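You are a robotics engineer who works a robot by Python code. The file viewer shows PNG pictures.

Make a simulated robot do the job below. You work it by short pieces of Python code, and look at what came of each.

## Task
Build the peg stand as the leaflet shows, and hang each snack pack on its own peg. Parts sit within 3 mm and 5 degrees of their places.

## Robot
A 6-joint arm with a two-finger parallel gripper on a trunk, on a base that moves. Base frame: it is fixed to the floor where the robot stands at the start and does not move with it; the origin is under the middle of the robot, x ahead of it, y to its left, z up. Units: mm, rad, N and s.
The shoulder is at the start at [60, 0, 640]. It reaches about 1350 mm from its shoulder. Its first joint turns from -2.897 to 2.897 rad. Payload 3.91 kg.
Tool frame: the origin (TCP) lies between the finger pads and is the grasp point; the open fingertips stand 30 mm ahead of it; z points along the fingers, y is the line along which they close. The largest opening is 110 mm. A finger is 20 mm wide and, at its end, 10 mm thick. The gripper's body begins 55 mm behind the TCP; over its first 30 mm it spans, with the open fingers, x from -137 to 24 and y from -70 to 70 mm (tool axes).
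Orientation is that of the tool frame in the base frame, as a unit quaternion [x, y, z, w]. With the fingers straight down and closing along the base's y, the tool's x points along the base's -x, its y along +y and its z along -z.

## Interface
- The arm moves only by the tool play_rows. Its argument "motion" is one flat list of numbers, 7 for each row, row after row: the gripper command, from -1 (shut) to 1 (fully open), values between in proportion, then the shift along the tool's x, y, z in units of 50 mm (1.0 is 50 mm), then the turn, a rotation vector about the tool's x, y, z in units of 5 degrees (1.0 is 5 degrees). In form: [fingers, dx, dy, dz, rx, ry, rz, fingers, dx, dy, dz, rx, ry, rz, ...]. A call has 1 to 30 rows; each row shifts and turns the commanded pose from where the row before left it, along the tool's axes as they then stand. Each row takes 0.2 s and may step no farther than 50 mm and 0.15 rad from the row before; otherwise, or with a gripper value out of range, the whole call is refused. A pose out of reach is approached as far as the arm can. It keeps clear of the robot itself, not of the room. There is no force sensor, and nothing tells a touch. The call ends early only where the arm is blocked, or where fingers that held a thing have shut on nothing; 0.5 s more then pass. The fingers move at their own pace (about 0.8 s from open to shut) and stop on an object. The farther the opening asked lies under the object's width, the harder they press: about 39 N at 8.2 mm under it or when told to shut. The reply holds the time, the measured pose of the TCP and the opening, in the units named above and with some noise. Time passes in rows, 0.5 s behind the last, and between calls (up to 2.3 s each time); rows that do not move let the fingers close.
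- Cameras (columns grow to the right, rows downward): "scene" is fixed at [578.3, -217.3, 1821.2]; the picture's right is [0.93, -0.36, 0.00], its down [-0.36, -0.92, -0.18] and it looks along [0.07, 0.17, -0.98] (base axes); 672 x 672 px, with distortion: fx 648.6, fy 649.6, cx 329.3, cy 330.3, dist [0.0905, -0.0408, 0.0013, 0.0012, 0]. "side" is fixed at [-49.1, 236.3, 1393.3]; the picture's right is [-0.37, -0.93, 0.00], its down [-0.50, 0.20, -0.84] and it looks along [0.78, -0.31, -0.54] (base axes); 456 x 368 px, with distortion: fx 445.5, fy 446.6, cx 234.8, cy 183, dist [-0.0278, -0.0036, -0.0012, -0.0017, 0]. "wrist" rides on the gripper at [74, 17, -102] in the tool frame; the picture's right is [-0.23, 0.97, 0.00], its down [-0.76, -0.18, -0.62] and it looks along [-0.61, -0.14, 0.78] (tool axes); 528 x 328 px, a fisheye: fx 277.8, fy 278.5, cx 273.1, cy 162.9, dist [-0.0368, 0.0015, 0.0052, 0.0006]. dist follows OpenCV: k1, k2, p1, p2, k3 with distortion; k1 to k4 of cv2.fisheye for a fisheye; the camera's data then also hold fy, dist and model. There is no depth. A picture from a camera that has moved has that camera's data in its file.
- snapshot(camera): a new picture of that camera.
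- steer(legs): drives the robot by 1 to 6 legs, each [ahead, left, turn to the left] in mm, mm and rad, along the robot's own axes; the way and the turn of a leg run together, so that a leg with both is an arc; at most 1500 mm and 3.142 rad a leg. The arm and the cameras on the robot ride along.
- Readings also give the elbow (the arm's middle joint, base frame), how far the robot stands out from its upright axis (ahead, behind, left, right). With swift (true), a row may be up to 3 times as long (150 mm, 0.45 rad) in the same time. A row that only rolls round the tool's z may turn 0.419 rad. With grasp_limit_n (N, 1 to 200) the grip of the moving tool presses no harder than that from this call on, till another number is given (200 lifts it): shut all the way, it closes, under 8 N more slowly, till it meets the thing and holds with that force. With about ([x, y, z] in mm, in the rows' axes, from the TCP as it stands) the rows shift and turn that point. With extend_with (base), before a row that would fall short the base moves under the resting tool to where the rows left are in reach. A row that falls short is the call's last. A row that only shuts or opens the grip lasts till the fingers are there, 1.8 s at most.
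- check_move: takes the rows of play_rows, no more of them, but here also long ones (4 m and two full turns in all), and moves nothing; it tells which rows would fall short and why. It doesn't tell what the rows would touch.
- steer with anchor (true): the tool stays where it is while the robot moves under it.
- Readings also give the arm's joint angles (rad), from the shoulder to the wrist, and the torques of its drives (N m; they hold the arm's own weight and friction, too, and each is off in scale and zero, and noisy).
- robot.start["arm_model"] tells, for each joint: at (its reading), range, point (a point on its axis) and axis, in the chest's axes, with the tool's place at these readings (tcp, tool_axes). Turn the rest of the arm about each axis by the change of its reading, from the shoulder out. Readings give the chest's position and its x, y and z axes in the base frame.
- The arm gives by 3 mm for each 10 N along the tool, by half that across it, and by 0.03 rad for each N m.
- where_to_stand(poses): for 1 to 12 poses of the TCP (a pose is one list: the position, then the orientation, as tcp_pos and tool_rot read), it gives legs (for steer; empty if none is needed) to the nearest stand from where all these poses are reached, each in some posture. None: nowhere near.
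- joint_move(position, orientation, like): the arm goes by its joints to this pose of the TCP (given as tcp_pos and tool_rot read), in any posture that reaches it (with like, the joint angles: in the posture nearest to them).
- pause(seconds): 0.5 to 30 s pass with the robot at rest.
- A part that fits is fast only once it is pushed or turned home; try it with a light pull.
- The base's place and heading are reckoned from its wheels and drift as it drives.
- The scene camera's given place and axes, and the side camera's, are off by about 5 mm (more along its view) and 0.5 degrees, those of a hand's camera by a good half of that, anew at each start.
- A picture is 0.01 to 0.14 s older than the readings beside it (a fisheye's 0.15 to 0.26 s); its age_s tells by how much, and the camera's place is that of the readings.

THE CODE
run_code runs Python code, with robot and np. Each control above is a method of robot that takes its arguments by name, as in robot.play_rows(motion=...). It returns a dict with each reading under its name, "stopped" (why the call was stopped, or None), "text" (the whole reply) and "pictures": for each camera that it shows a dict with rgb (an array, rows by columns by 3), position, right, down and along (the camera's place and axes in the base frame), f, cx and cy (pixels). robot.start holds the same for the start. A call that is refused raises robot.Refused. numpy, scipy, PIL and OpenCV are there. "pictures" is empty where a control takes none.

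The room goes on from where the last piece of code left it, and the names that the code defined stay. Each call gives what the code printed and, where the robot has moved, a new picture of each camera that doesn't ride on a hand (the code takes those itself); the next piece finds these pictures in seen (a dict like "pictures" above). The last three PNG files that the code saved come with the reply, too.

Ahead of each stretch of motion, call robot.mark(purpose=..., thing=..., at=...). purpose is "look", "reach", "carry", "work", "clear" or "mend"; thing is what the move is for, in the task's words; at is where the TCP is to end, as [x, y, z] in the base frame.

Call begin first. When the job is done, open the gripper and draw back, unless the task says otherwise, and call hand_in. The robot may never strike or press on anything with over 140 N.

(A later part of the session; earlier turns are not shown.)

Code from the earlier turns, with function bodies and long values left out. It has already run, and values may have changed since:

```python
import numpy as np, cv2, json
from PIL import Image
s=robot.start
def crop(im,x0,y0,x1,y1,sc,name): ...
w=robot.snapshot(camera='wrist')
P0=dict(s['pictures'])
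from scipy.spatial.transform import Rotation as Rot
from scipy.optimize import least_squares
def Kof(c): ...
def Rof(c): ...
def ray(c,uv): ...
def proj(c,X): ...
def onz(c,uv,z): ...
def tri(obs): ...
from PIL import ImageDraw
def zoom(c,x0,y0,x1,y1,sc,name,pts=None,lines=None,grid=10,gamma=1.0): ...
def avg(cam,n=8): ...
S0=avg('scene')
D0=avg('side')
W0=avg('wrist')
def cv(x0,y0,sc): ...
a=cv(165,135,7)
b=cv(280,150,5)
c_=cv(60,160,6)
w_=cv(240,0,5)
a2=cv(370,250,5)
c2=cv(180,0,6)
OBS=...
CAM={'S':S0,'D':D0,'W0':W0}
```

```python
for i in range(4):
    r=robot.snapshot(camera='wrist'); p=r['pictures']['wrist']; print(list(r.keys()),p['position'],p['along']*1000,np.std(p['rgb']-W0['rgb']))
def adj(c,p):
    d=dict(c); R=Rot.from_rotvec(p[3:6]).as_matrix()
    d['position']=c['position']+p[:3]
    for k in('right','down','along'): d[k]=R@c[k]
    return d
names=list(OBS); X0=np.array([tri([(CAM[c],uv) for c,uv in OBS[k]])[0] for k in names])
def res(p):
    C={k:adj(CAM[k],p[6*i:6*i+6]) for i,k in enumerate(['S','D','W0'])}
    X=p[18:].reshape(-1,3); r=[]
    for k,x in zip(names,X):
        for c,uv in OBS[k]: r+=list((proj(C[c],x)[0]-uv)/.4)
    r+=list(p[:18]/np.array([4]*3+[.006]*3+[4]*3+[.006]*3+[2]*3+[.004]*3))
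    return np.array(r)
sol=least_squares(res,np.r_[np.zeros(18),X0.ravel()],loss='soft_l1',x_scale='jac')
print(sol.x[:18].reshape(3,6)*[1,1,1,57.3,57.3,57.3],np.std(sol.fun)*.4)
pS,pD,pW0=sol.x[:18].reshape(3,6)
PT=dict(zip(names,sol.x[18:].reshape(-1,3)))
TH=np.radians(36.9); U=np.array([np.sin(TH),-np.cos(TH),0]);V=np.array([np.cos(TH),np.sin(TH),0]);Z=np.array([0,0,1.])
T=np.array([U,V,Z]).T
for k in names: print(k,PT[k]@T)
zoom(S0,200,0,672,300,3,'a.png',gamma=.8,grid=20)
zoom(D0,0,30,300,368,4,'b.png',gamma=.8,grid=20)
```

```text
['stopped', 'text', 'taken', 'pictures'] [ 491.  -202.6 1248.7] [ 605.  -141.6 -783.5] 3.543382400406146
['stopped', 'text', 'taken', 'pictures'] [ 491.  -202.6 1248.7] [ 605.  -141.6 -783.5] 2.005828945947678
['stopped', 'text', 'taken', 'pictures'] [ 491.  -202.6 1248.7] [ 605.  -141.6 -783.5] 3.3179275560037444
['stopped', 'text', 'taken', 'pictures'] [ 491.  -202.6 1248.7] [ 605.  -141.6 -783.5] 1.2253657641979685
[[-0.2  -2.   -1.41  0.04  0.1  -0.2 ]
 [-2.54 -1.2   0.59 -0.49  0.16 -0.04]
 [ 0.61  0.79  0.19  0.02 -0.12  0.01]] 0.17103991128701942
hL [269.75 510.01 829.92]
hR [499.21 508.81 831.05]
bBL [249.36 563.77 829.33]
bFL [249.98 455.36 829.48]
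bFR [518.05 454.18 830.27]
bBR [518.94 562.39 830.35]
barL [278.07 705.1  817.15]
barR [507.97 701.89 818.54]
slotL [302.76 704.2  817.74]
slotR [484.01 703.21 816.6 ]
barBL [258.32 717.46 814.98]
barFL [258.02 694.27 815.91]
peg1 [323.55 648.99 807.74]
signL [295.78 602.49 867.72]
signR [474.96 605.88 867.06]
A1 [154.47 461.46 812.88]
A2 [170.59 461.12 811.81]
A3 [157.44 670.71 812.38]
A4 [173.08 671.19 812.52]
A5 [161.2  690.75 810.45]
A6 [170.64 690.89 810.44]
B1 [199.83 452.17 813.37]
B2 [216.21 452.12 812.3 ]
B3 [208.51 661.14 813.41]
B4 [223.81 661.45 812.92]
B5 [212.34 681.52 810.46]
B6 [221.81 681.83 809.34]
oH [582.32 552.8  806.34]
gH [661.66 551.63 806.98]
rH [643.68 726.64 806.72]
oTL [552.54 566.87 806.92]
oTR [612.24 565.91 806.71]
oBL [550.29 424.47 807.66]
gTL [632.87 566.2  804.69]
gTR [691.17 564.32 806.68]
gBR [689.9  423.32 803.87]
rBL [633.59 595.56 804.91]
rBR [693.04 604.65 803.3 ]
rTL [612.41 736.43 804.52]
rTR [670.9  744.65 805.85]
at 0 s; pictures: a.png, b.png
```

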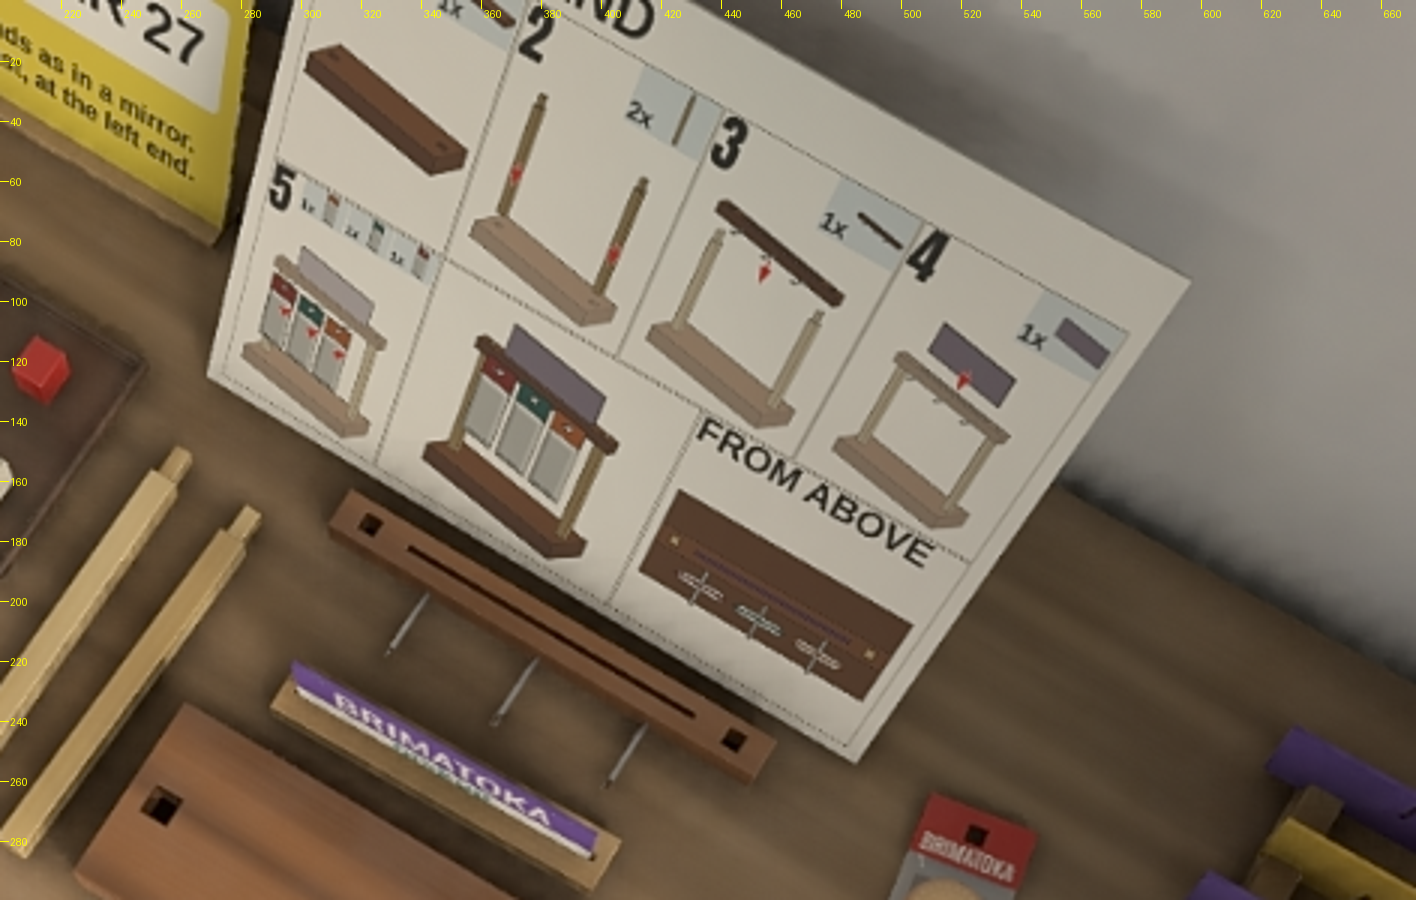

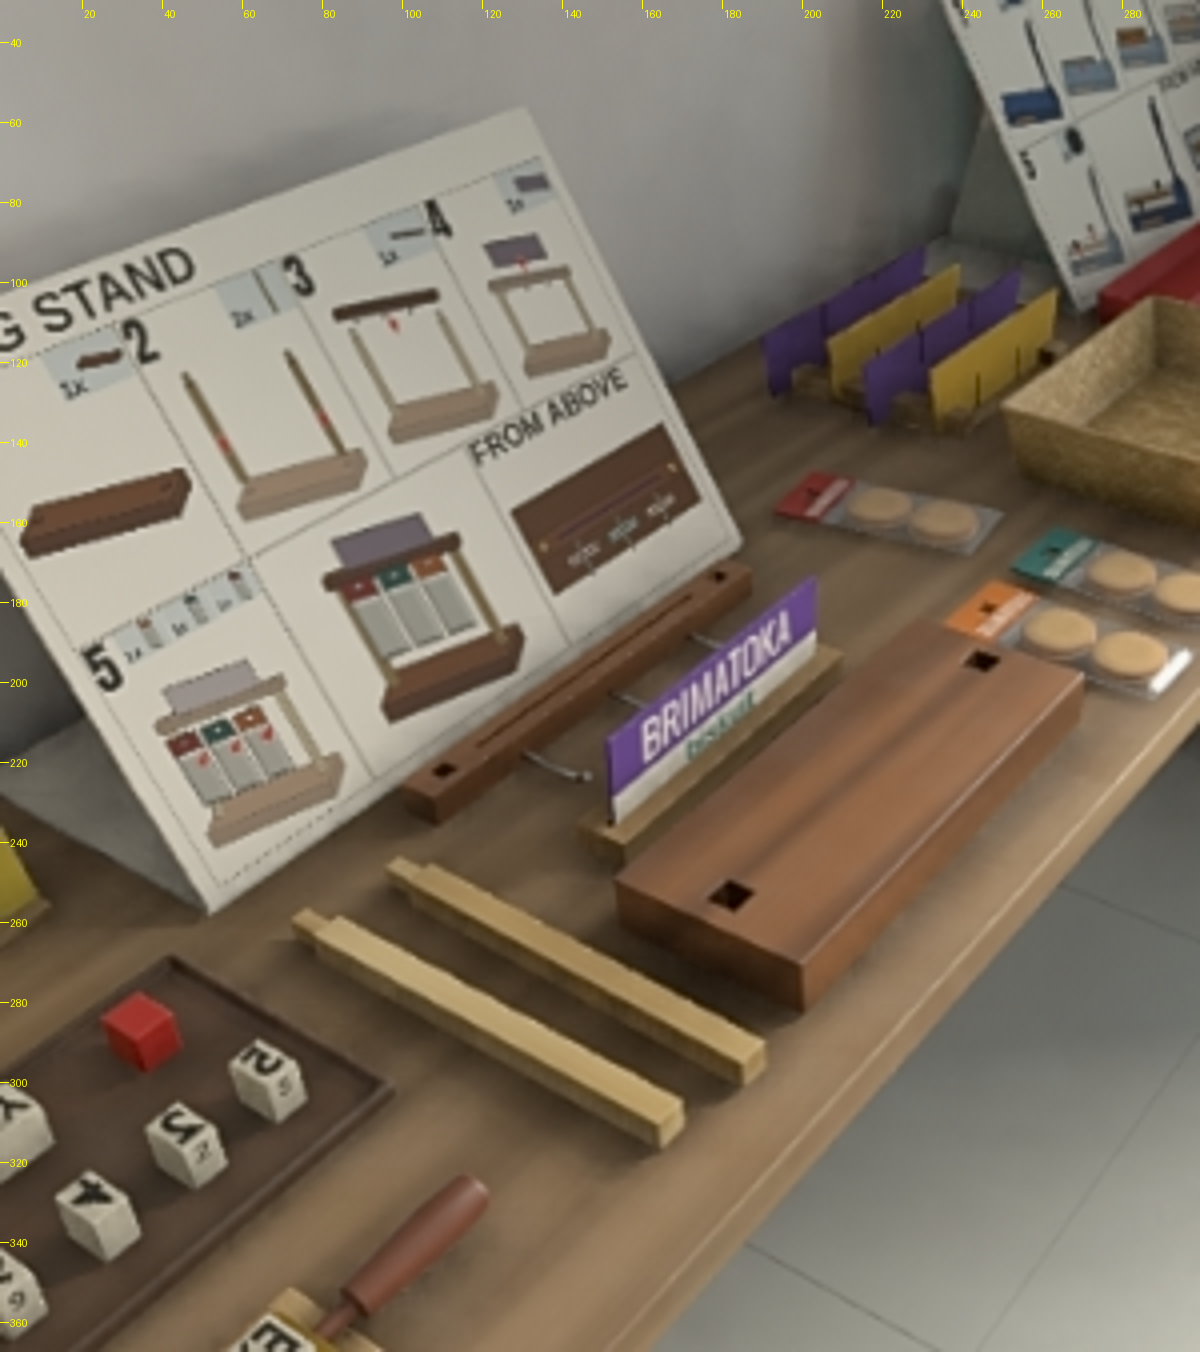

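```python
S=adj(S0,pS);D=adj(D0,pD);W=adj(W0,pW0)
a3=cv(200,0,3);c3=cv(0,30,4)
LF={}
for k,(p,q) in {'BL':((207,376),(209,912)),'BR':((857,764),(743,541)),'TR':((1192,281),(524,104)),'iTR':((1128,333),(540,156)),'iBL':((222,377),(221,886)),'iBR':((848,747),(728,540))}.items():
    X,r=tri([(S,a3(*p)),(D,c3(*q))]);LF[k]=X;print(k,X@T,r)
e1=LF['iBR']-LF['iBL'];e1/=np.linalg.norm(e1);e2=LF['iTR']-LF['iBR'];e2-=e1*(e1@e2);e2/=np.linalg.norm(e2);print(e1@T,e2@T)
def rect(c,O,e1,e2,w,h,sc,gamma=.8):
    xs,ys=np.meshgrid(np.arange(int(w*sc))/sc,h-np.arange(int(h*sc))/sc)
    X=O+xs[...,None]*e1+ys[...,None]*e2
    uv=proj(c,X.reshape(-1,3)).reshape(xs.shape+(2,)).astype(np.float32)
    im=cv2.remap(np.asarray(c['rgb'],np.float32),uv[...,0],uv[...,1],cv2.INTER_CUBIC)
    return np.clip(255*(np.clip(im,0,255)/255)**gamma,0,255).astype(np.uint8)
def proj(c,X):
    X=np.array(X,float).reshape(-1,3); Xc=(X-c['position'])@Rof(c).T; k=c['dist']
    if c['model']=='fisheye':
        r=np.hypot(Xc[:,0],Xc[:,1]); th=np.arctan2(r,Xc[:,2])
        sc=th*(1+k[0]*th**2+k[1]*th**4+k[2]*th**6+k[3]*th**8)/np.maximum(r,1e-9)
        return np.c_[c['f']*Xc[:,0]*sc+c['cx'],c['fy']*Xc[:,1]*sc+c['cy']]
    x=Xc[:,0]/Xc[:,2];y=Xc[:,1]/Xc[:,2];r2=x*x+y*y;g=1+k[0]*r2+k[1]*r2**2+k[4]*r2**3
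    return np.c_[c['f']*(x*g+2*k[2]*x*y+k[3]*(r2+2*x*x))+c['cx'],c['fy']*(y*g+k[2]*(r2+2*y*y)+2*k[3]*x*y)+c['cy']]
Image.fromarray(rect(S,LF['iBL'],e1,e2,400,260,3.5)).save('a.png')
Image.fromarray(np.vstack([rect(c,LF['iBL']+e1*265+e2*10,e1,e2,135,70,9) for c in(S,D)])).save('b.png')
print(onz(S,[(0,183),(300,356),(600,551)],798)@T)
print(tri([(S,a2(662,1040)),(D,c2(808,895))])[0]@T)
```

```text
BL [149.43 738.39 800.24] [0.5075964915378374, 0.5075964915380592]
BR [570.81 730.52 802.88] [0.5890517861539216, 0.5890517861541104]
TR [ 572.88  881.09 1062.96] [1.8971338762717902, 1.8971338762715813]
iTR [ 563.41  864.59 1036.56] [0.8778990972761064, 0.8778990972762091]
iBL [159.81 739.09 808.79] [0.7548824822527705, 0.754882482252889]
iBR [561.75 735.21 806.52] [0.9150604191728945, 0.9150604191729033]
[ 1.   -0.01 -0.01] [0.01 0.49 0.87]
[[-167.71  419.1   798.  ]
 [ 403.02  432.3   798.  ]
 [ 933.3   419.18  798.  ]]
[737.53 450.26 856.95]
at 0 s; pictures: a.png, b.png
```

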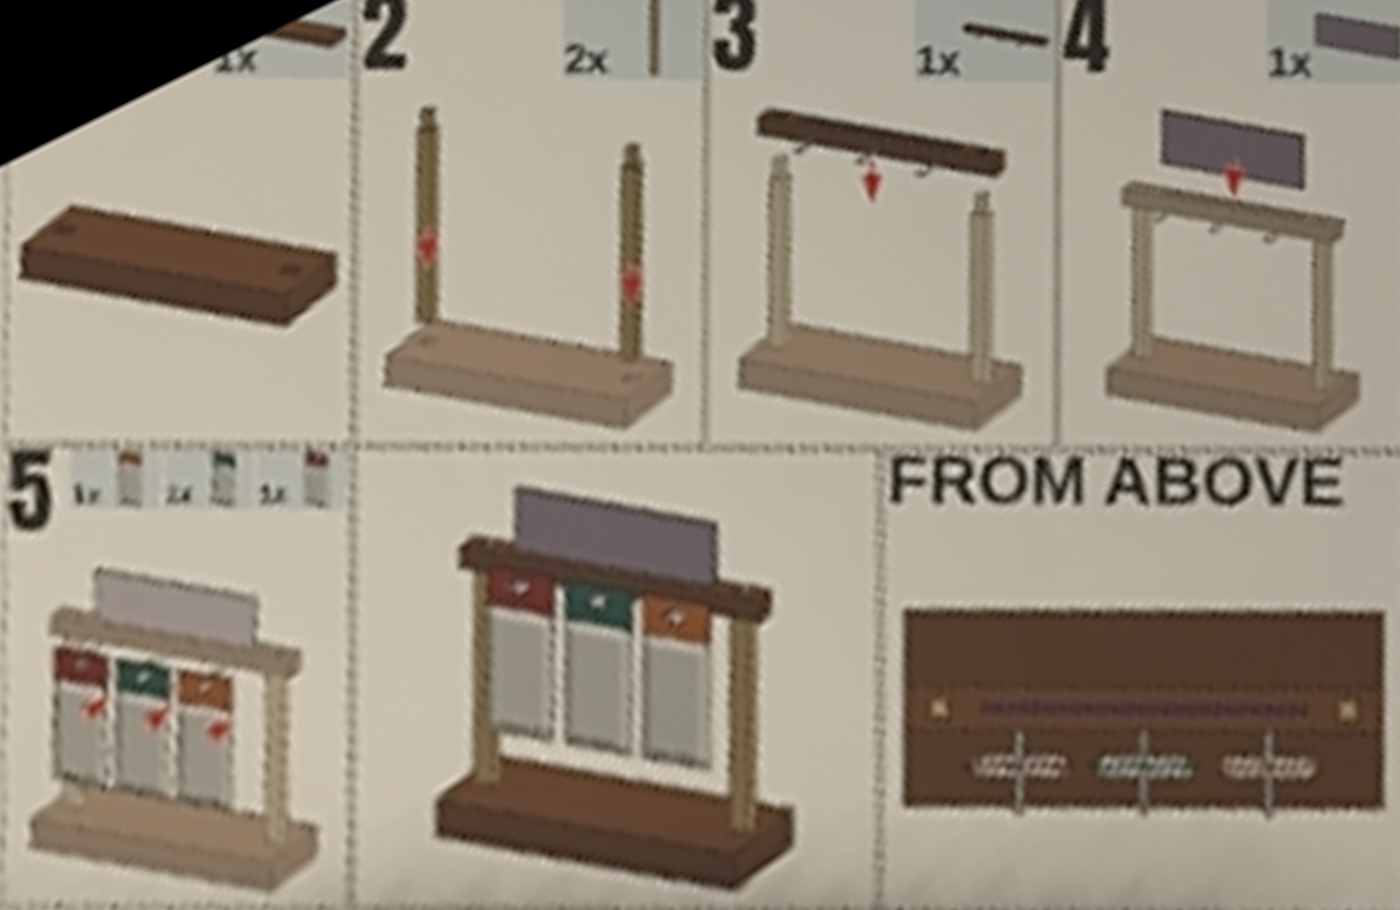

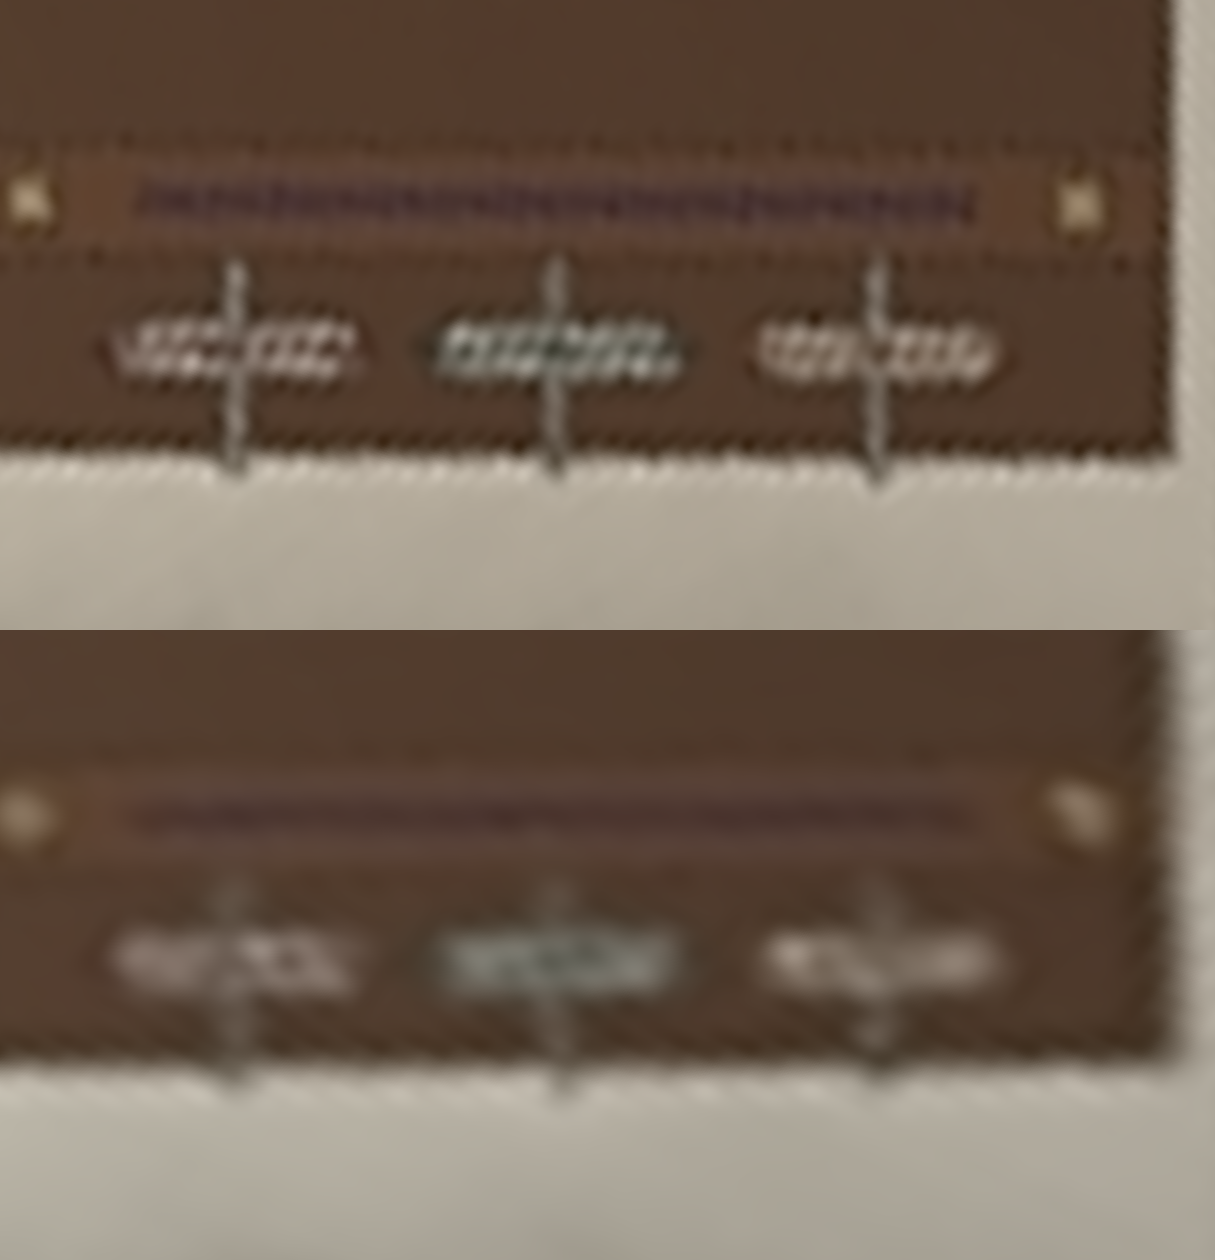

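```python
AM=s['arm_model']; CH=np.array(s['chest position']); CA=np.array(s['chest axes']).T
q0=np.array(AM['at']);JP=np.array(AM['point']);JA=np.array(AM['axis']);JR=np.array(AM['range']);JI=[0,1,3,4,5,6]
def fk(q,full=False):
    R=np.eye(3);t=np.zeros(3);fr={}
    for i in JI:
        Ri=Rot.from_rotvec(JA[i]/np.linalg.norm(JA[i])*(q[i]-q0[i])).as_matrix()
        t=t+R@(JP[i]-Ri@JP[i]);R=R@Ri;fr[i]=(CH+CA@(R@JP[i]+t),CA@R@JA[i])
    p=CH+CA@(R@np.array(AM['tcp'])+t);Rt=CA@R@np.array(AM['tool_axes']).T
    return (p,Rt,fr) if full else (p,Rt)
def jac(q):
    p,R,fr=fk(q,True)
    return np.array([np.r_[np.cross(fr[i][1],p-fr[i][0]),fr[i][1]] for i in JI]).T
def ik(p,R,q):
    q=np.array(q,float)
    for it in range(60):
        pp,RR=fk(q);e=np.r_[p-pp,300*Rot.from_matrix(R@RR.T).as_rotvec()]
        if np.linalg.norm(e)<.05:break
        J=jac(q);J[3:]*=300
        d=J.T@np.linalg.solve(J@J.T+25*np.eye(6),e);d*=min(1,.3/np.abs(d).max());q[JI]+=d
    return q
def Wp(u,v,z): return T@np.array([u,v,z],float)
def rz(a): return Rot.from_rotvec([0,0,np.radians(a)]).as_matrix()
def rx(a): return Rot.from_rotvec([np.radians(a),0,0]).as_matrix()
def ry(a): return Rot.from_rotvec([0,np.radians(a),0]).as_matrix()
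def down(xdir):  # tool down, tool x at angle xdir (deg) from u, in table axes
    x=np.array([np.cos(np.radians(xdir)),np.sin(np.radians(xdir)),0]);z=-Z
    return np.array([x,np.cross(z,x),z]).T
from scipy.spatial.transform import Slerp
def sweep(wps,q,n=8,show=True):
    for (p0,R0),(p1,R1) in zip(wps[:-1],wps[1:]):
        sl=Slerp([0,1],Rot.from_matrix([R0,R1]));mx=0;mg=9
        for t in np.linspace(0,1,n+1)[1:]:
            qn=ik(T@(np.array(p0)*(1-t)+np.array(p1)*t),T@sl(t).as_matrix(),q);mx=max(mx,np.abs(qn-q).max());q=qn
            mg=min(mg,np.min(np.minimum(q-JR[:,0],JR[:,1]-q)[JI]))
        if show:print(np.array(p1),q,'step %.2f margin %.2f'%(mx,mg))
    return q
p_start=np.array(s['tcp_pos'])@T;R_start=T.T@Rot.from_quat(s['tool_rot']).as_matrix()
print(p_start,R_start)
for xd in(-90,90):
    Rg=down(xd);Rh=rx(90)@Rg
    print(xd)
    sweep([(p_start,R_start),((212,562,900),Rg),((212,562,829),Rg),((212,562,930),Rg),((499,485,970),Rh),((499,485,912),Rh),((499,430,930),Rh),((164,570,930),Rg),((270,485,970),Rh),((270,485,912),Rh),((270,440,930),Rh)],q0)
```

```text
[ 513.93  320.41 1146.2 ] [[-0.6 -0.8  0. ]
 [-0.8  0.6 -0. ]
 [ 0.  -0.  -1. ]]
-90
[212 562 900] [-0.31 -0.06  0.    1.96 -0.    1.25 -0.33] step 0.09 margin 0.36
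[212 562 829] [-0.31 -0.02  0.    2.05 -0.    1.11 -0.33] step 0.02 margin 0.51
[212 562 930] [-0.31 -0.07  0.    1.91 -0.    1.3  -0.33] step 0.02 margin 0.53
[499 485 970] [ 0.46 -0.02  0.    2.17  1.84  1.19 -2.21] step 0.34 margin 0.39
[499 485 912] [ 0.46  0.04  0.    2.23  1.88  1.22 -2.33] step 0.02 margin 0.33
[499 430 930] [ 0.56 -0.01  0.    2.26  1.8   1.29 -2.28] step 0.01 margin 0.31
[164 570 930] [-0.4  -0.08  0.    1.92 -0.    1.3  -0.24] step 0.38 margin 0.30
[270 485 970] [ 0.15 -0.36  0.    2.47  2.04  0.92 -2.27] step 0.44 margin 0.10
[270 485 912] [ 0.15 -0.29  0.    2.54  2.13  0.99 -2.43] step 0.02 margin 0.02
[270 440 930] [ 0.25 -0.37  0.    2.56  2.    1.04 -2.31] step 0.02 margin 0.00
90
[212 562 900] [-0.31 -0.06  0.    1.96 -0.    1.25  2.81] step 0.41 margin 0.19
[212 562 829] [-0.31 -0.02  0.    2.05 -0.    1.11  2.81] step 0.02 margin 0.19
[212 562 930] [-0.31 -0.07  0.    1.91 -0.    1.3   2.81] step 0.02 margin 0.19
[499 485 970] [ 0.46 -0.02  0.    2.17  1.84  1.19  0.93] step 0.34 margin 0.32
[499 485 912] [0.46 0.04 0.   2.23 1.88 1.22 0.81] step 0.02 margin 0.33
[499 430 930] [ 0.56 -0.01  0.    2.26  1.8   1.29  0.87] step 0.01 margin 0.31
[164 570 930] [-0.4  -0.08  0.    1.92 -0.    1.3   2.9 ] step 0.38 margin 0.10
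[270 485 970] [ 0.15 -0.36  0.    2.47  2.04  0.92  0.87] step 0.44 margin 0.10
[270 485 912] [ 0.15 -0.29  0.    2.54  2.13  0.99  0.71] step 0.02 margin 0.02
[270 440 930] [ 0.25 -0.37  0.    2.56  2.01  1.04  0.83] step 0.02 margin 0.00
at 0 s; pictures: none, as the robot has not moved
```

```python
from scipy.ndimage import map_coordinates, gaussian_filter1d
def box_edges(lo,hi):
    E=[]
    for ax in range(3):
        o=[i for i in range(3) if i!=ax]
        for s1 in(0,1):
            for s2 in(0,1):
                p=np.array(lo,float);p[o[0]]=(lo,hi)[s1][o[0]];p[o[1]]=(lo,hi)[s2][o[1]];q=p.copy();q[ax]=hi[ax];E.append((p,q))
    return E
def rect_edges(cx,cy,z,a,b):
    P=[np.array([cx+i*a/2,cy+j*b/2,z]) for i,j in((-1,-1),(1,-1),(1,1),(-1,1))]
    return [(P[i],P[(i+1)%4]) for i in range(4)]
# shapes in own axes: returns edges, solid boxes
def sh_base(P):
    B=[((-P['bL']/2,-P['bW']/2,0),(P['bL']/2,P['bW']/2,P['bH']))]
    return box_edges(*B[0])+rect_edges(-P['sp']/2,0,P['bH'],P['bh'],P['bh'])+rect_edges(P['sp']/2,0,P['bH'],P['bh'],P['bh']),B
def sh_post(P): # z along the post, origin at the foot
    w=P['pw']/2;t=P['tw']/2
    B=[((-w,-w,0),(w,w,P['pL'])),((-t,-t,P['pL']),(t,t,P['pL']+P['tL']))]
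    return box_edges(*B[0])+box_edges(*B[1]),B
def sh_bar(P):
    B=[((-P['rL']/2,-P['rW']/2,0),(P['rL']/2,P['rW']/2,P['rH']))]
    return box_edges(*B[0])+rect_edges(-P['sp']/2,0,P['rH'],P['rh'],P['rh'])+rect_edges(P['sp']/2,0,P['rH'],P['rh'],P['rh'])+rect_edges(0,0,P['rH'],P['slL'],P['slW']),B
def sh_sign(P): # origin at top middle
    B=[((-P['sL']/2,-P['sT']/2,-P['sH']),(P['sL']/2,P['sT']/2,0))]
    return box_edges(*B[0]),B
def sh_holder(P):
    B=[((-P['hL']/2,-P['hW']/2,0),(P['hL']/2,P['hW']/2,P['hH']))]
    return box_edges(*B[0]),B
def sh_pack(P): # origin at hole, y toward the top, z front
    E=rect_edges(0,0,0,P['kh'],P['kh'])+rect_edges(0,P['kt']-P['kc']/2,0,P['kW'],P['kc'])
    e=rect_edges(0,P['kt']-(P['kc']+P['kL'])/2,0,P['kW'],P['kL']-P['kc'])
    return E+[e[0],e[1],e[3]],[]
PAR=dict(zt=798,bL=270,bW=110,bH=32,sp=230,bh=17,pw=16,tw=10,pL=210,tL=20,rL=270,rW=24,rH=20,rh=11,slL=182,slW=4,sL=180,sT=3,sH=60,hL=192,hW=30,hH=18,kh=10,kt=14,kc=35,kW=60,kL=143,kz=7.5,sz=69,
 base_u=384.5,base_v=509.4,base_a=-.3,A_u=162.5,A_v=461.3,A_a=-.8,B_u=208,B_v=452.1,B_a=-2.25,bar_u=393,bar_v=703.5,bar_a=-.7,sign_u=385.4,sign_v=604.2,sign_a=1.08,ho_u=385.4,ho_v=604.2,
 o_u=582.3,o_v=552.8,o_a=-.9,g_u=661.7,g_v=551.6,g_a=-1,r_u=643.7,r_v=726.6,r_a=8.7,tx=0,ty=0)
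PRI={k:(v,3.) for k,v in PAR.items()};PRI['zt']=(798,10);PRI['tx']=PRI['ty']=(0,.1)
def addcam(n,p,sp,sr):
    for i in range(6): PAR[f'{n}{i}']=p[i]*(1 if i<3 else 57.3);PRI[f'{n}{i}']=(0,sp if i<3 else sr)
addcam('S',pS,4,.4);addcam('D',pD,4,.4);addcam('H',np.zeros(6),2,.25)
def six(P,n): return np.array([P[f'{n}{i}'] for i in range(6)])*[1,1,1,1/57.3,1/57.3,1/57.3]
def tab(P,p,R):
    Rt=rx(P['tx'])@ry(P['ty']);c=np.array([385,550,0.]);return Rt@(np.array(p,float)-c)+c+[0,0,P['zt']],Rt@R
OBJ={
'base':(sh_base,lambda P:tab(P,(P['base_u'],P['base_v'],0),rz(P['base_a']))),
'A':(sh_post,lambda P:tab(P,(P['A_u'],P['A_v'],P['pw']/2),rz(P['A_a'])@rx(-90))),
'B':(sh_post,lambda P:tab(P,(P['B_u'],P['B_v'],P['pw']/2),rz(P['B_a'])@rx(-90))),
'bar':(sh_bar,lambda P:tab(P,(P['bar_u'],P['bar_v'],0),rz(P['bar_a']))),
'sign':(sh_sign,lambda P:tab(P,(P['sign_u'],P['sign_v'],P['sz']),rz(P['sign_a']))),
'ho':(sh_holder,lambda P:tab(P,(P['ho_u'],P['ho_v'],0),rz(P['sign_a']))),
}
for k in 'ogr': OBJ[k]=(sh_pack,lambda P,k=k:tab(P,(P[k+'_u'],P[k+'_v'],P['kz']),rz(P[k+'_a'])))
def toT(c):
    d=dict(c)
    for k in('position','right','down','along'): d[k]=np.array(c[k])@T
    return d
VIEW={}
def addview(n,c,kind,objs,mask=None):
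    VIEW[n]=dict(c=toT(c),kind=kind,objs=list(objs),mask=mask or [],n=n)
    if kind=='W': addcam(n+'_',np.zeros(6),.3,.06)
def cam(v,P=None):
    P=P or PAR
    if isinstance(v,str):v=VIEW[v]
    c=v['c']
    if v['kind']!='W': return adj(c,six(P,v['kind']))
    h=six(P,'H');R=Rof(c).T
    return adj(c,np.r_[R@h[:3],R@h[3:]]+six(P,v['n']+'_'))
def wedges(o,P):
    E,B=OBJ[o][0](P);p,R=OBJ[o][1](P);return np.array(E)@R.T+p
def hidden(X,C,objs,P):
    h=np.zeros(len(X),bool)
    for o in objs:
        _,B=OBJ[o][0](P);p,R=OBJ[o][1](P);x=(X-p)@R;d=(C-p)@R-x;d[np.abs(d)<1e-9]=1e-9
        for lo,hi in B:
            t1=(np.array(lo)+.03-x)/d;t2=(np.array(hi)-.03-x)/d
            tn=np.minimum(t1,t2).max(1);tf=np.maximum(t1,t2).min(1);h|=(tn<tf)&(tf>0)&(tn<1)
    return h
from scipy.spatial import cKDTree
def samples(v,P,step=3.):
    c=cam(v,P);Hh,Ww=c['rgb'].shape[:2];M=np.zeros((Hh,Ww),np.uint8)
    for poly in v['mask']: cv2.fillPoly(M,[np.array(poly,np.int32)],1)
    out=[]
    for o in v['objs']:
        for i,(p,q) in enumerate(wedges(o,P)):
            uv=proj(c,p+(q-p)*np.linspace(0,1,41)[:,None]);cs=np.r_[0,np.cumsum(np.linalg.norm(np.diff(uv,axis=0),axis=1))]
            if cs[-1]<2 or cs[-1]>3000: continue
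            n=max(1,int(cs[-1]/step));ts=np.interp((np.arange(n)+.5)/n*cs[-1],cs,np.linspace(0,1,41))
            X=p+(q-p)*ts[:,None];uv=proj(c,X);tg=proj(c,X+(q-p)*1e-3)-uv;tg/=np.linalg.norm(tg,axis=1)[:,None]
            ok=~hidden(X,c['position'],v['objs'],P)&(uv[:,0]>3)&(uv[:,0]<Ww-4)&(uv[:,1]>3)&(uv[:,1]<Hh-4)
            for j in np.where(ok)[0]:
                if not M[int(uv[j,1]),int(uv[j,0])]: out.append((o,i,ts[j],uv[j],tg[j]))
    return out
GAM=1.0
def measure(v,P,rad=2.,thr=5.,near=2.2):
    Sm=samples(v,P);dense=samples(v,P,.7);im=255*(np.asarray(v['c']['rgb'],float)/255)**GAM
    if not Sm: v['m']=[];return
    tr=cKDTree([d[3] for d in dense]);ms=[];ss=np.arange(-rad-1,rad+1.01,.2);al=np.linspace(-1.2,1.2,5)
    for o,i,t,uv,tg in Sm:
        if (o,i) in v.get('skip',()) or o in v.get('skip',()):continue
        if any((dense[j][0],dense[j][1])!=(o,i) for j in tr.query_ball_point(uv,near)): continue
        nn=np.array([-tg[1],tg[0]]);G=uv+ss[:,None,None]*nn+al[None,:,None]*tg
        pr=cv2.remap(im.astype(np.float32),G[...,0].astype(np.float32),G[...,1].astype(np.float32),cv2.INTER_CUBIC,borderMode=cv2.BORDER_REPLICATE).mean(1)
        g=np.linalg.norm(gaussian_filter1d(pr,2.,axis=0,order=1,mode='nearest'),axis=1)/.2
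        gg=g[5:-5];j=np.argmax(gg)+5
        if j in(5,len(g)-6) or g[j]<thr: continue
        d=ss[j]+.2*.5*(g[j-1]-g[j+1])/(g[j-1]-2*g[j]+g[j+1])
        ms.append((o,i,t,uv+d*nn,nn,g[j]))
    v['m']=ms;pack_m(v)
def pack_m(v):
    v['M']={}
    for o in set(m[0] for m in v['m']):
        L=[m for m in v['m'] if m[0]==o];I=np.array([m[1] for m in L]);cnt=np.bincount(I)[I];g=np.array([m[5] for m in L])
        sig=np.sqrt(.12**2+(2.5/g)**2)*np.sqrt(1+cnt/4)
        v['M'][o]=(I,np.array([m[2] for m in L]),np.array([m[3] for m in L]),np.array([m[4] for m in L]),sig)
def vres(v,P,cache,raw=False):
    c=cam(v,P);r=[np.zeros(0)]
    for o,(I,t,uv,nn,sig) in v.get('M',{}).items():
        if o not in cache: cache[o]=wedges(o,P)
        E=cache[o][I];X=E[:,0]+(E[:,1]-E[:,0])*t[:,None];e=((proj(c,X)-uv)*nn).sum(1)
        r.append(e if raw else np.sign(e)*.4*np.sqrt(np.log1p((e/.4)**2))/sig)
    return np.concatenate(r)
SD={}
def fit(views,free,rads=(2,1.4),remeasure=None,extra=None,quiet=False):
    for rad in rads:
        for n in (views if remeasure is None else remeasure): measure(VIEW[n],PAR,rad)
        def f(x):
            P=dict(PAR);P.update(zip(free,x));cache={}
            return np.concatenate([vres(VIEW[n],P,cache) for n in views]+[[(P[k]-PRI[k][0])/PRI[k][1] for k in free]]+([extra(P)] if extra else []))
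        x0=np.array([PAR[k] for k in free],float)
        so=least_squares(lambda d:f(x0+d),np.zeros(len(free)),method='lm',max_nfev=25*len(free),ftol=1e-5,diff_step=None,jac=lambda d:(lambda f0:np.array([(f(x0+d+1e-3*e)-f0)/1e-3 for e in np.eye(len(free))]).T)(f(x0+d)))
        PAR.update(zip(free,x0+so.x))
    SD.update(zip(free,np.sqrt(np.diag(np.linalg.inv(so.jac.T@so.jac)))))
    if not quiet:
        print({n:(len(VIEW[n]['m']),round(float(np.median(np.abs(vres(VIEW[n],PAR,{},True)))),2)) for n in views})
        print(', '.join(f'{k} {PAR[k]:.2f}±{SD[k]:.2f}' for k in free if not(k[0]=='W' and '_' in k)))
def show(n,x0,y0,x1,y1,sc,name,gamma=.8,meas=True):
    v=VIEW[n];zoom(v['c'],x0,y0,x1,y1,sc,name,gamma=gamma,grid=20 if sc<5 else 10);I=Image.open(name);Dr=ImageDraw.Draw(I)
    for o,i,t,uv,tg in samples(v,PAR,6./sc):
        X,Y=(uv-[x0,y0]+.5)*sc;Dr.rectangle([X-.5,Y-.5,X+.5,Y+.5],fill=(0,255,0))
    if meas:
        for m in v.get('m',[]):
            X,Y=(m[3]-[x0,y0]+.5)*sc;Dr.ellipse([X-1.5,Y-1.5,X+1.5,Y+1.5],fill=(255,0,0))
    I.save(name)
ALL=['base','A','B','bar','sign','ho','o','g','r']
BODY=[(0,328),(60,328),(75,275),(92,218),(200,212),(400,178),(465,158),(488,180),(494,235),(528,300),(528,328)]
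FOPEN=[[(366,78),(390,76),(425,102),(470,165),(400,185),(367,118)],[(100,225),(130,160),(162,122),(180,122),(190,150),(165,225)]]
addview('S0',S0,'S',ALL,[[(388,362),(428,350),(450,380),(463,437),(425,450),(370,455),(370,420),(395,405)]])
addview('D0',D0,'D',ALL);addview('W0',W0,'W',ALL,[BODY]+FOPEN)
import time;t0=time.time()
fit(['S0','D0','W0'],list(PAR));print(time.time()-t0)
show('S0',165,135,560,470,3.5,'a.png');show('D0',60,130,330,330,5,'b.png');show('W0',240,0,528,200,5,'c.png')
```

```text
{'S0': (816, 0.09), 'D0': (348, 0.16), 'W0': (423, 0.12)}
zt 801.89±2.34, bL 269.36±0.76, bW 109.17±0.32, bH 32.02±0.26, sp 229.33±0.66, bh 16.75±0.16, pw 15.54±0.08, tw 9.73±0.29, pL 208.97±0.71, tL 19.91±0.31, rL 269.25±0.77, rW 24.32±0.17, rH 19.32±0.28, rh 11.00±3.00, slL 182.00±3.00, slW 4.00±3.00, sL 174.70±2.02, sT 1.31±2.73, sH 59.95±3.00, hL 193.26±2.71, hW 29.32±2.71, hH 15.78±0.26, kh 10.38±0.25, kt 14.37±0.22, kc 30.95±0.13, kW 59.76±0.19, kL 142.37±0.41, kz 7.77±0.44, sz 69.15±3.00, base_u 384.88±0.90, base_v 509.37±0.92, base_a -0.08±0.14, A_u 162.98±1.12, A_v 461.04±1.11, A_a -0.80±0.15, B_u 208.65±1.05, B_v 452.01±1.08, B_a -2.22±0.15, bar_u 393.15±1.02, bar_v 703.30±1.09, bar_a -0.58±0.16, sign_u 380.60±1.03, sign_v 607.51±1.70, sign_a 1.08±0.17, ho_u 382.95±1.57, ho_v 605.75±1.55, o_u 582.09±1.04, o_v 552.92±1.02, o_a -0.80±0.15, g_u 661.57±1.17, g_v 551.81±1.11, g_a -0.94±0.16, r_u 643.20±1.25, r_v 726.45±1.28, r_a 8.74±0.17, tx 0.10±0.08, ty 0.19±0.08, S0 7.21±2.37, S1 -3.58±2.27, S2 -0.97±2.16, S3 0.12±0.13, S4 0.39±0.13, S5 -0.04±0.14, D0 -1.41±2.26, D1 -0.91±2.14, D2 -0.49±2.24, D3 -0.13±0.11, D4 0.08±0.11, D5 0.02±0.14, H0 -1.46±1.15, H1 1.61±1.39, H2 0.55±1.47, H3 -0.12±0.11, H4 0.39±0.12, H5 0.10±0.14
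10.496705055236816
at 0 s; pictures: a.png, b.png, c.png
```

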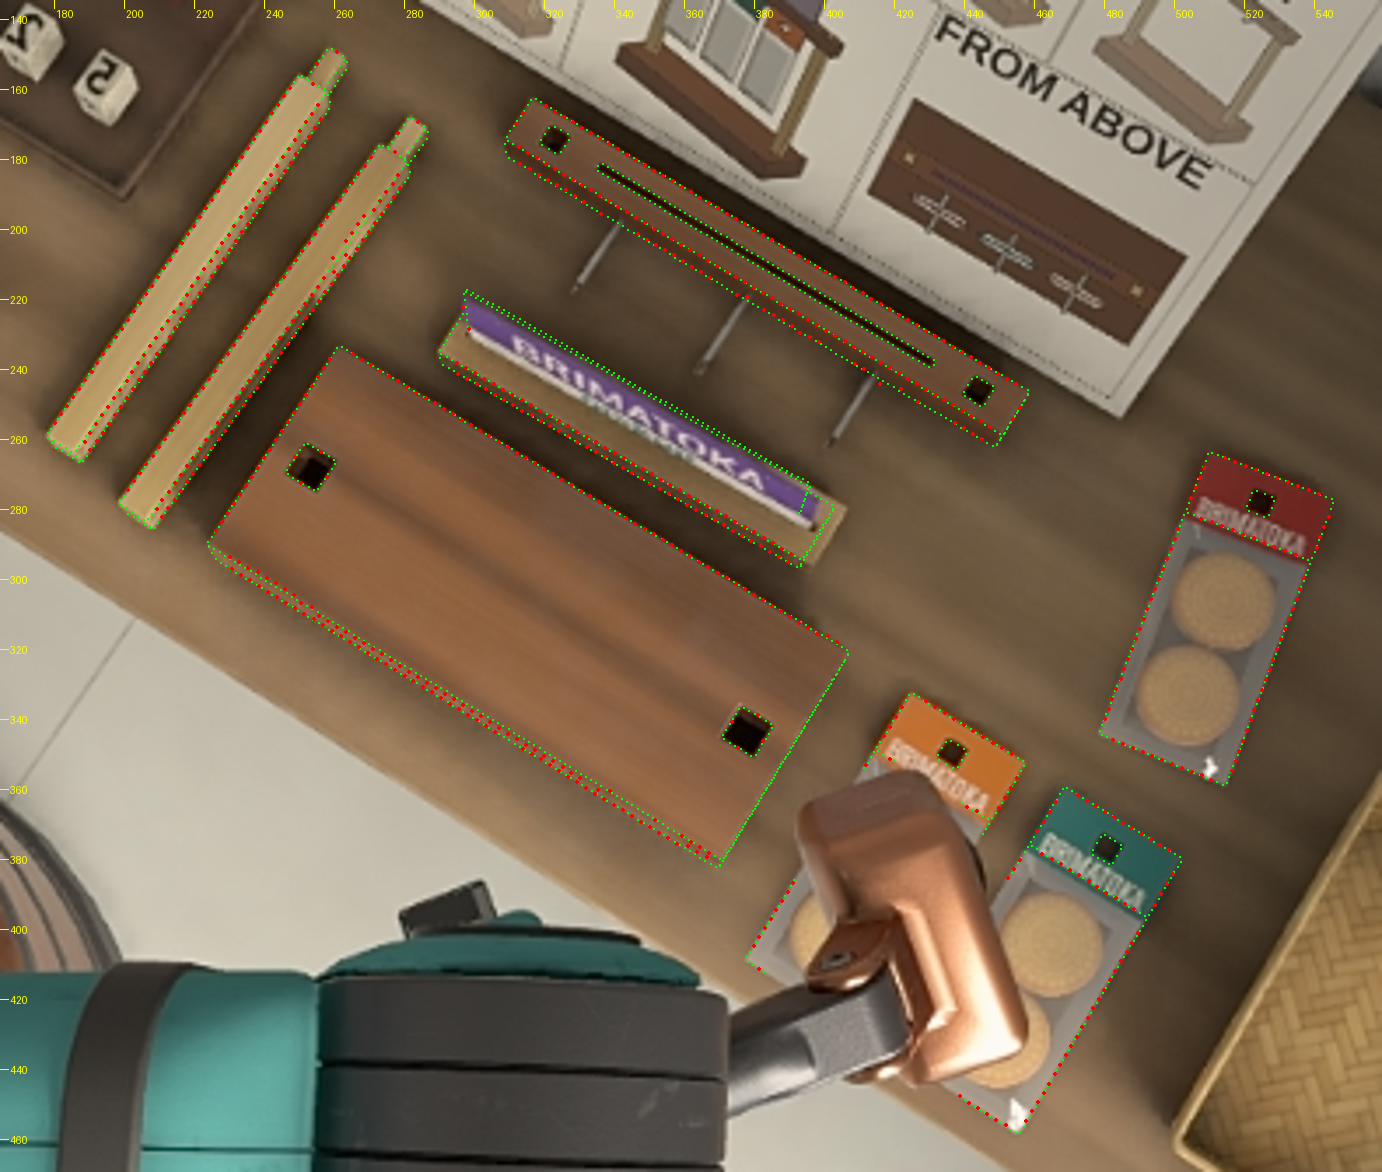

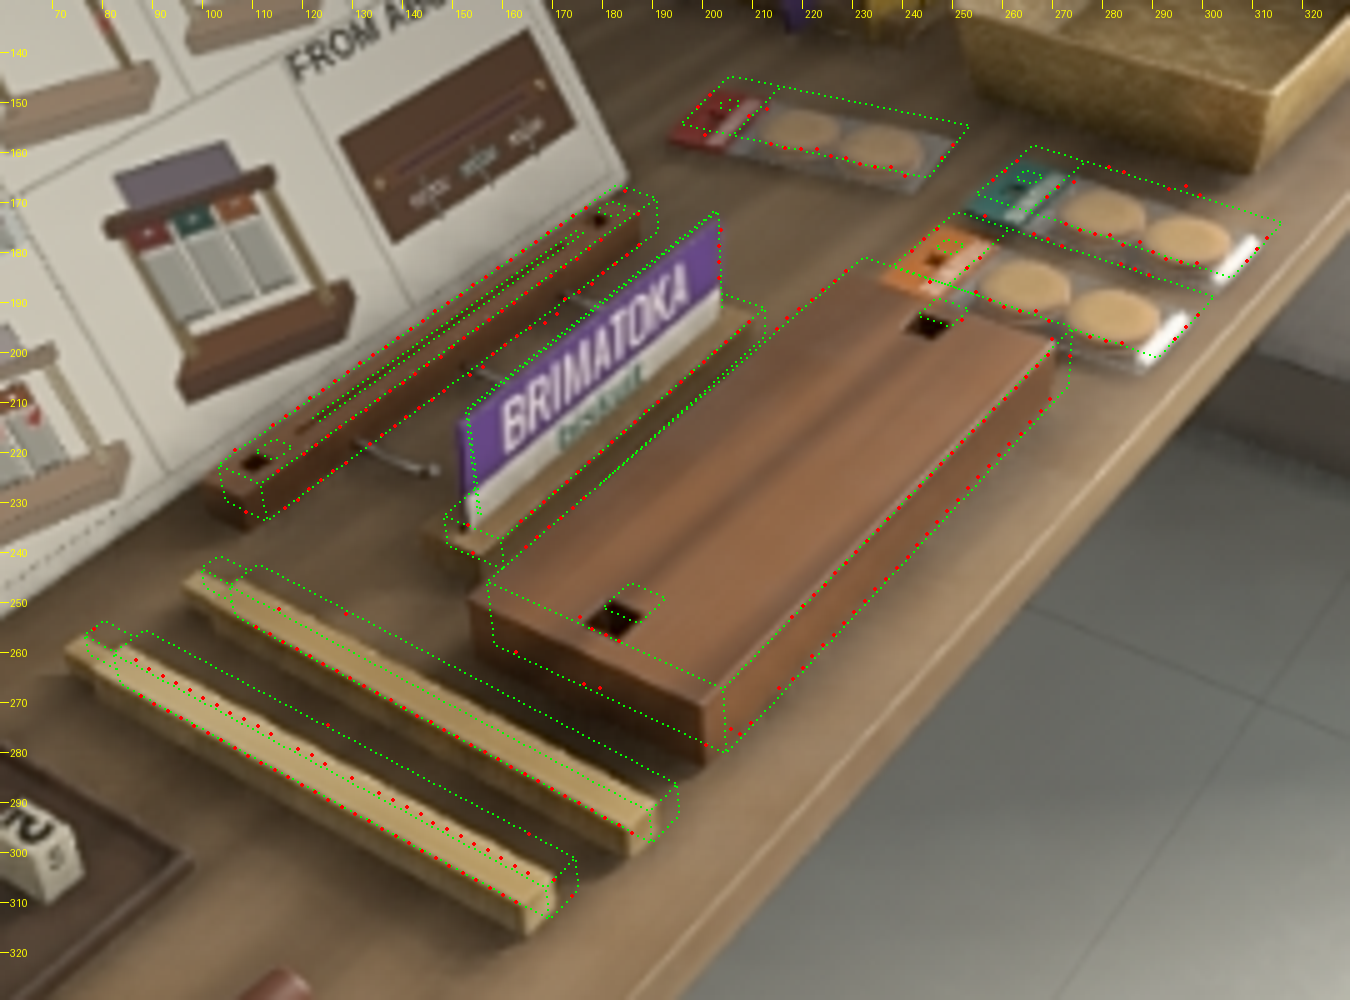

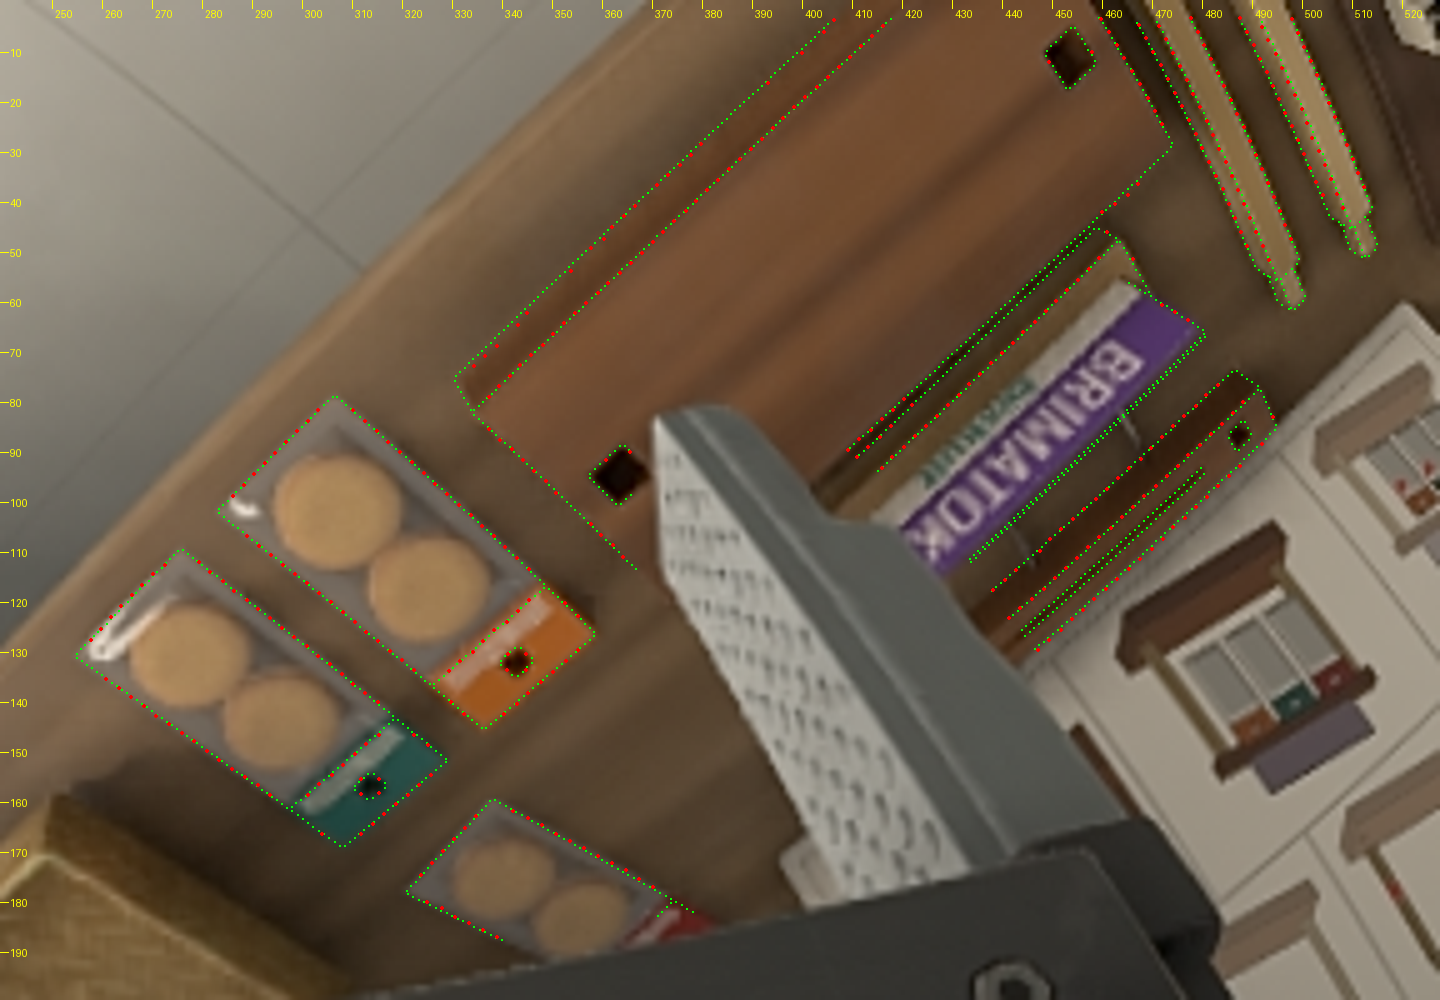

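```python
for k in PAR: PAR[k]=PRI[k][0]
cvt=lambda p:np.r_[p[:3]@T,p[3:]@T]
addcam('S',cvt(pS),4,.4);addcam('D',cvt(pD),4,.4)
Rw=Rof(W0);addcam('H',np.r_[Rw@pW0[:3],Rw@pW0[3:]],2,.25)
PAR['hL']=196;PAR['ho_u']=386;PAR['hH']=16
def measure(v,P,rad=2.,thr=4.,near=2.2):
    Sm=samples(v,P);dense=samples(v,P,.5);im=(255*(np.asarray(v['c']['rgb'],float)/255)**GAM).astype(np.float32)
    if not Sm: v['m']=[];v['M']={};return
    DU=np.array([d[3] for d in dense]);tr=cKDTree(DU);ms=[];ss=np.arange(-rad-1,rad+1.01,.2);al=np.linspace(-1.,1.,5)
    for o,i,t,uv,tg in Sm:
        if (o,i) in v.get('skip',()) or o in v.get('skip',()):continue
        if OBJ[o][0] is sh_pack and i==4: continue
        if any((dense[j][0],dense[j][1])!=(o,i) and abs((DU[j]-uv)@tg)<.9 for j in tr.query_ball_point(uv,near)): continue
        nn=np.array([-tg[1],tg[0]]);G=uv+ss[:,None,None]*nn+al[None,:,None]*tg
        pr=cv2.remap(im,G[...,0].astype(np.float32),G[...,1].astype(np.float32),cv2.INTER_CUBIC,borderMode=cv2.BORDER_REPLICATE).mean(1)
        g=np.linalg.norm(gaussian_filter1d(pr,2.,axis=0,order=1,mode='nearest'),axis=1)/.2
        gg=g[5:-5];j=np.argmax(gg)+5
        if j in(5,len(g)-6) or g[j]<thr: continue
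        d=ss[j]+.2*.5*(g[j-1]-g[j+1])/(g[j-1]-2*g[j]+g[j+1])
        ms.append((o,i,t,uv+d*nn,nn,g[j]))
    v['m']=ms;pack_m(v)
fit(['S0','D0','W0'],list(PAR))
show('S0',165,135,560,470,3.5,'a.png');show('D0',60,130,330,330,5,'b.png')
```

```text
{'S0': (930, 0.09), 'D0': (565, 0.1), 'W0': (480, 0.11)}
zt 801.37±2.28, bL 269.42±0.72, bW 109.20±0.31, bH 31.82±0.18, sp 229.30±0.61, bh 16.74±0.10, pw 15.56±0.07, tw 9.60±0.15, pL 208.55±0.60, tL 19.93±0.23, rL 269.18±0.73, rW 24.30±0.16, rH 19.43±0.18, rh 10.69±0.12, slL 180.97±0.58, slW 4.00±3.00, sL 179.66±0.61, sT 2.67±2.71, sH 60.00±3.00, hL 197.32±1.06, hW 31.88±0.24, hH 15.46±0.20, kh 10.67±0.11, kt 14.06±0.12, kc 35.03±3.00, kW 59.80±0.18, kL 142.66±0.39, kz 6.07±0.32, sz 69.00±3.00, base_u 383.82±0.89, base_v 509.45±0.90, base_a -0.09±0.14, A_u 162.22±1.10, A_v 461.58±1.08, A_a -0.76±0.14, B_u 207.72±1.04, B_v 452.26±1.03, B_a -2.20±0.14, bar_u 392.23±1.00, bar_v 703.31±1.05, bar_a -0.52±0.15, sign_u 384.65±0.93, sign_v 604.85±1.56, sign_a 0.99±0.16, ho_u 383.28±1.02, ho_v 607.13±0.95, o_u 581.23±1.01, o_v 553.86±1.00, o_a -0.86±0.15, g_u 660.91±1.13, g_v 552.58±1.09, g_a -1.01±0.16, r_u 642.57±1.21, r_v 727.40±1.23, r_a 8.67±0.16, tx 0.11±0.08, ty 0.15±0.08, S0 3.87±2.06, S1 -3.43±2.01, S2 -1.11±2.10, S3 0.12±0.11, S4 0.26±0.11, S5 -0.07±0.14, D0 2.97±2.14, D1 -1.43±2.05, D2 2.44±2.01, D3 -0.34±0.09, D4 -0.13±0.09, D5 -0.07±0.14, H0 -1.22±1.12, H1 0.41±1.36, H2 1.21±1.46, H3 -0.08±0.10, H4 0.42±0.12, H5 0.20±0.13
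at 0 s; pictures: a.png, b.png
```

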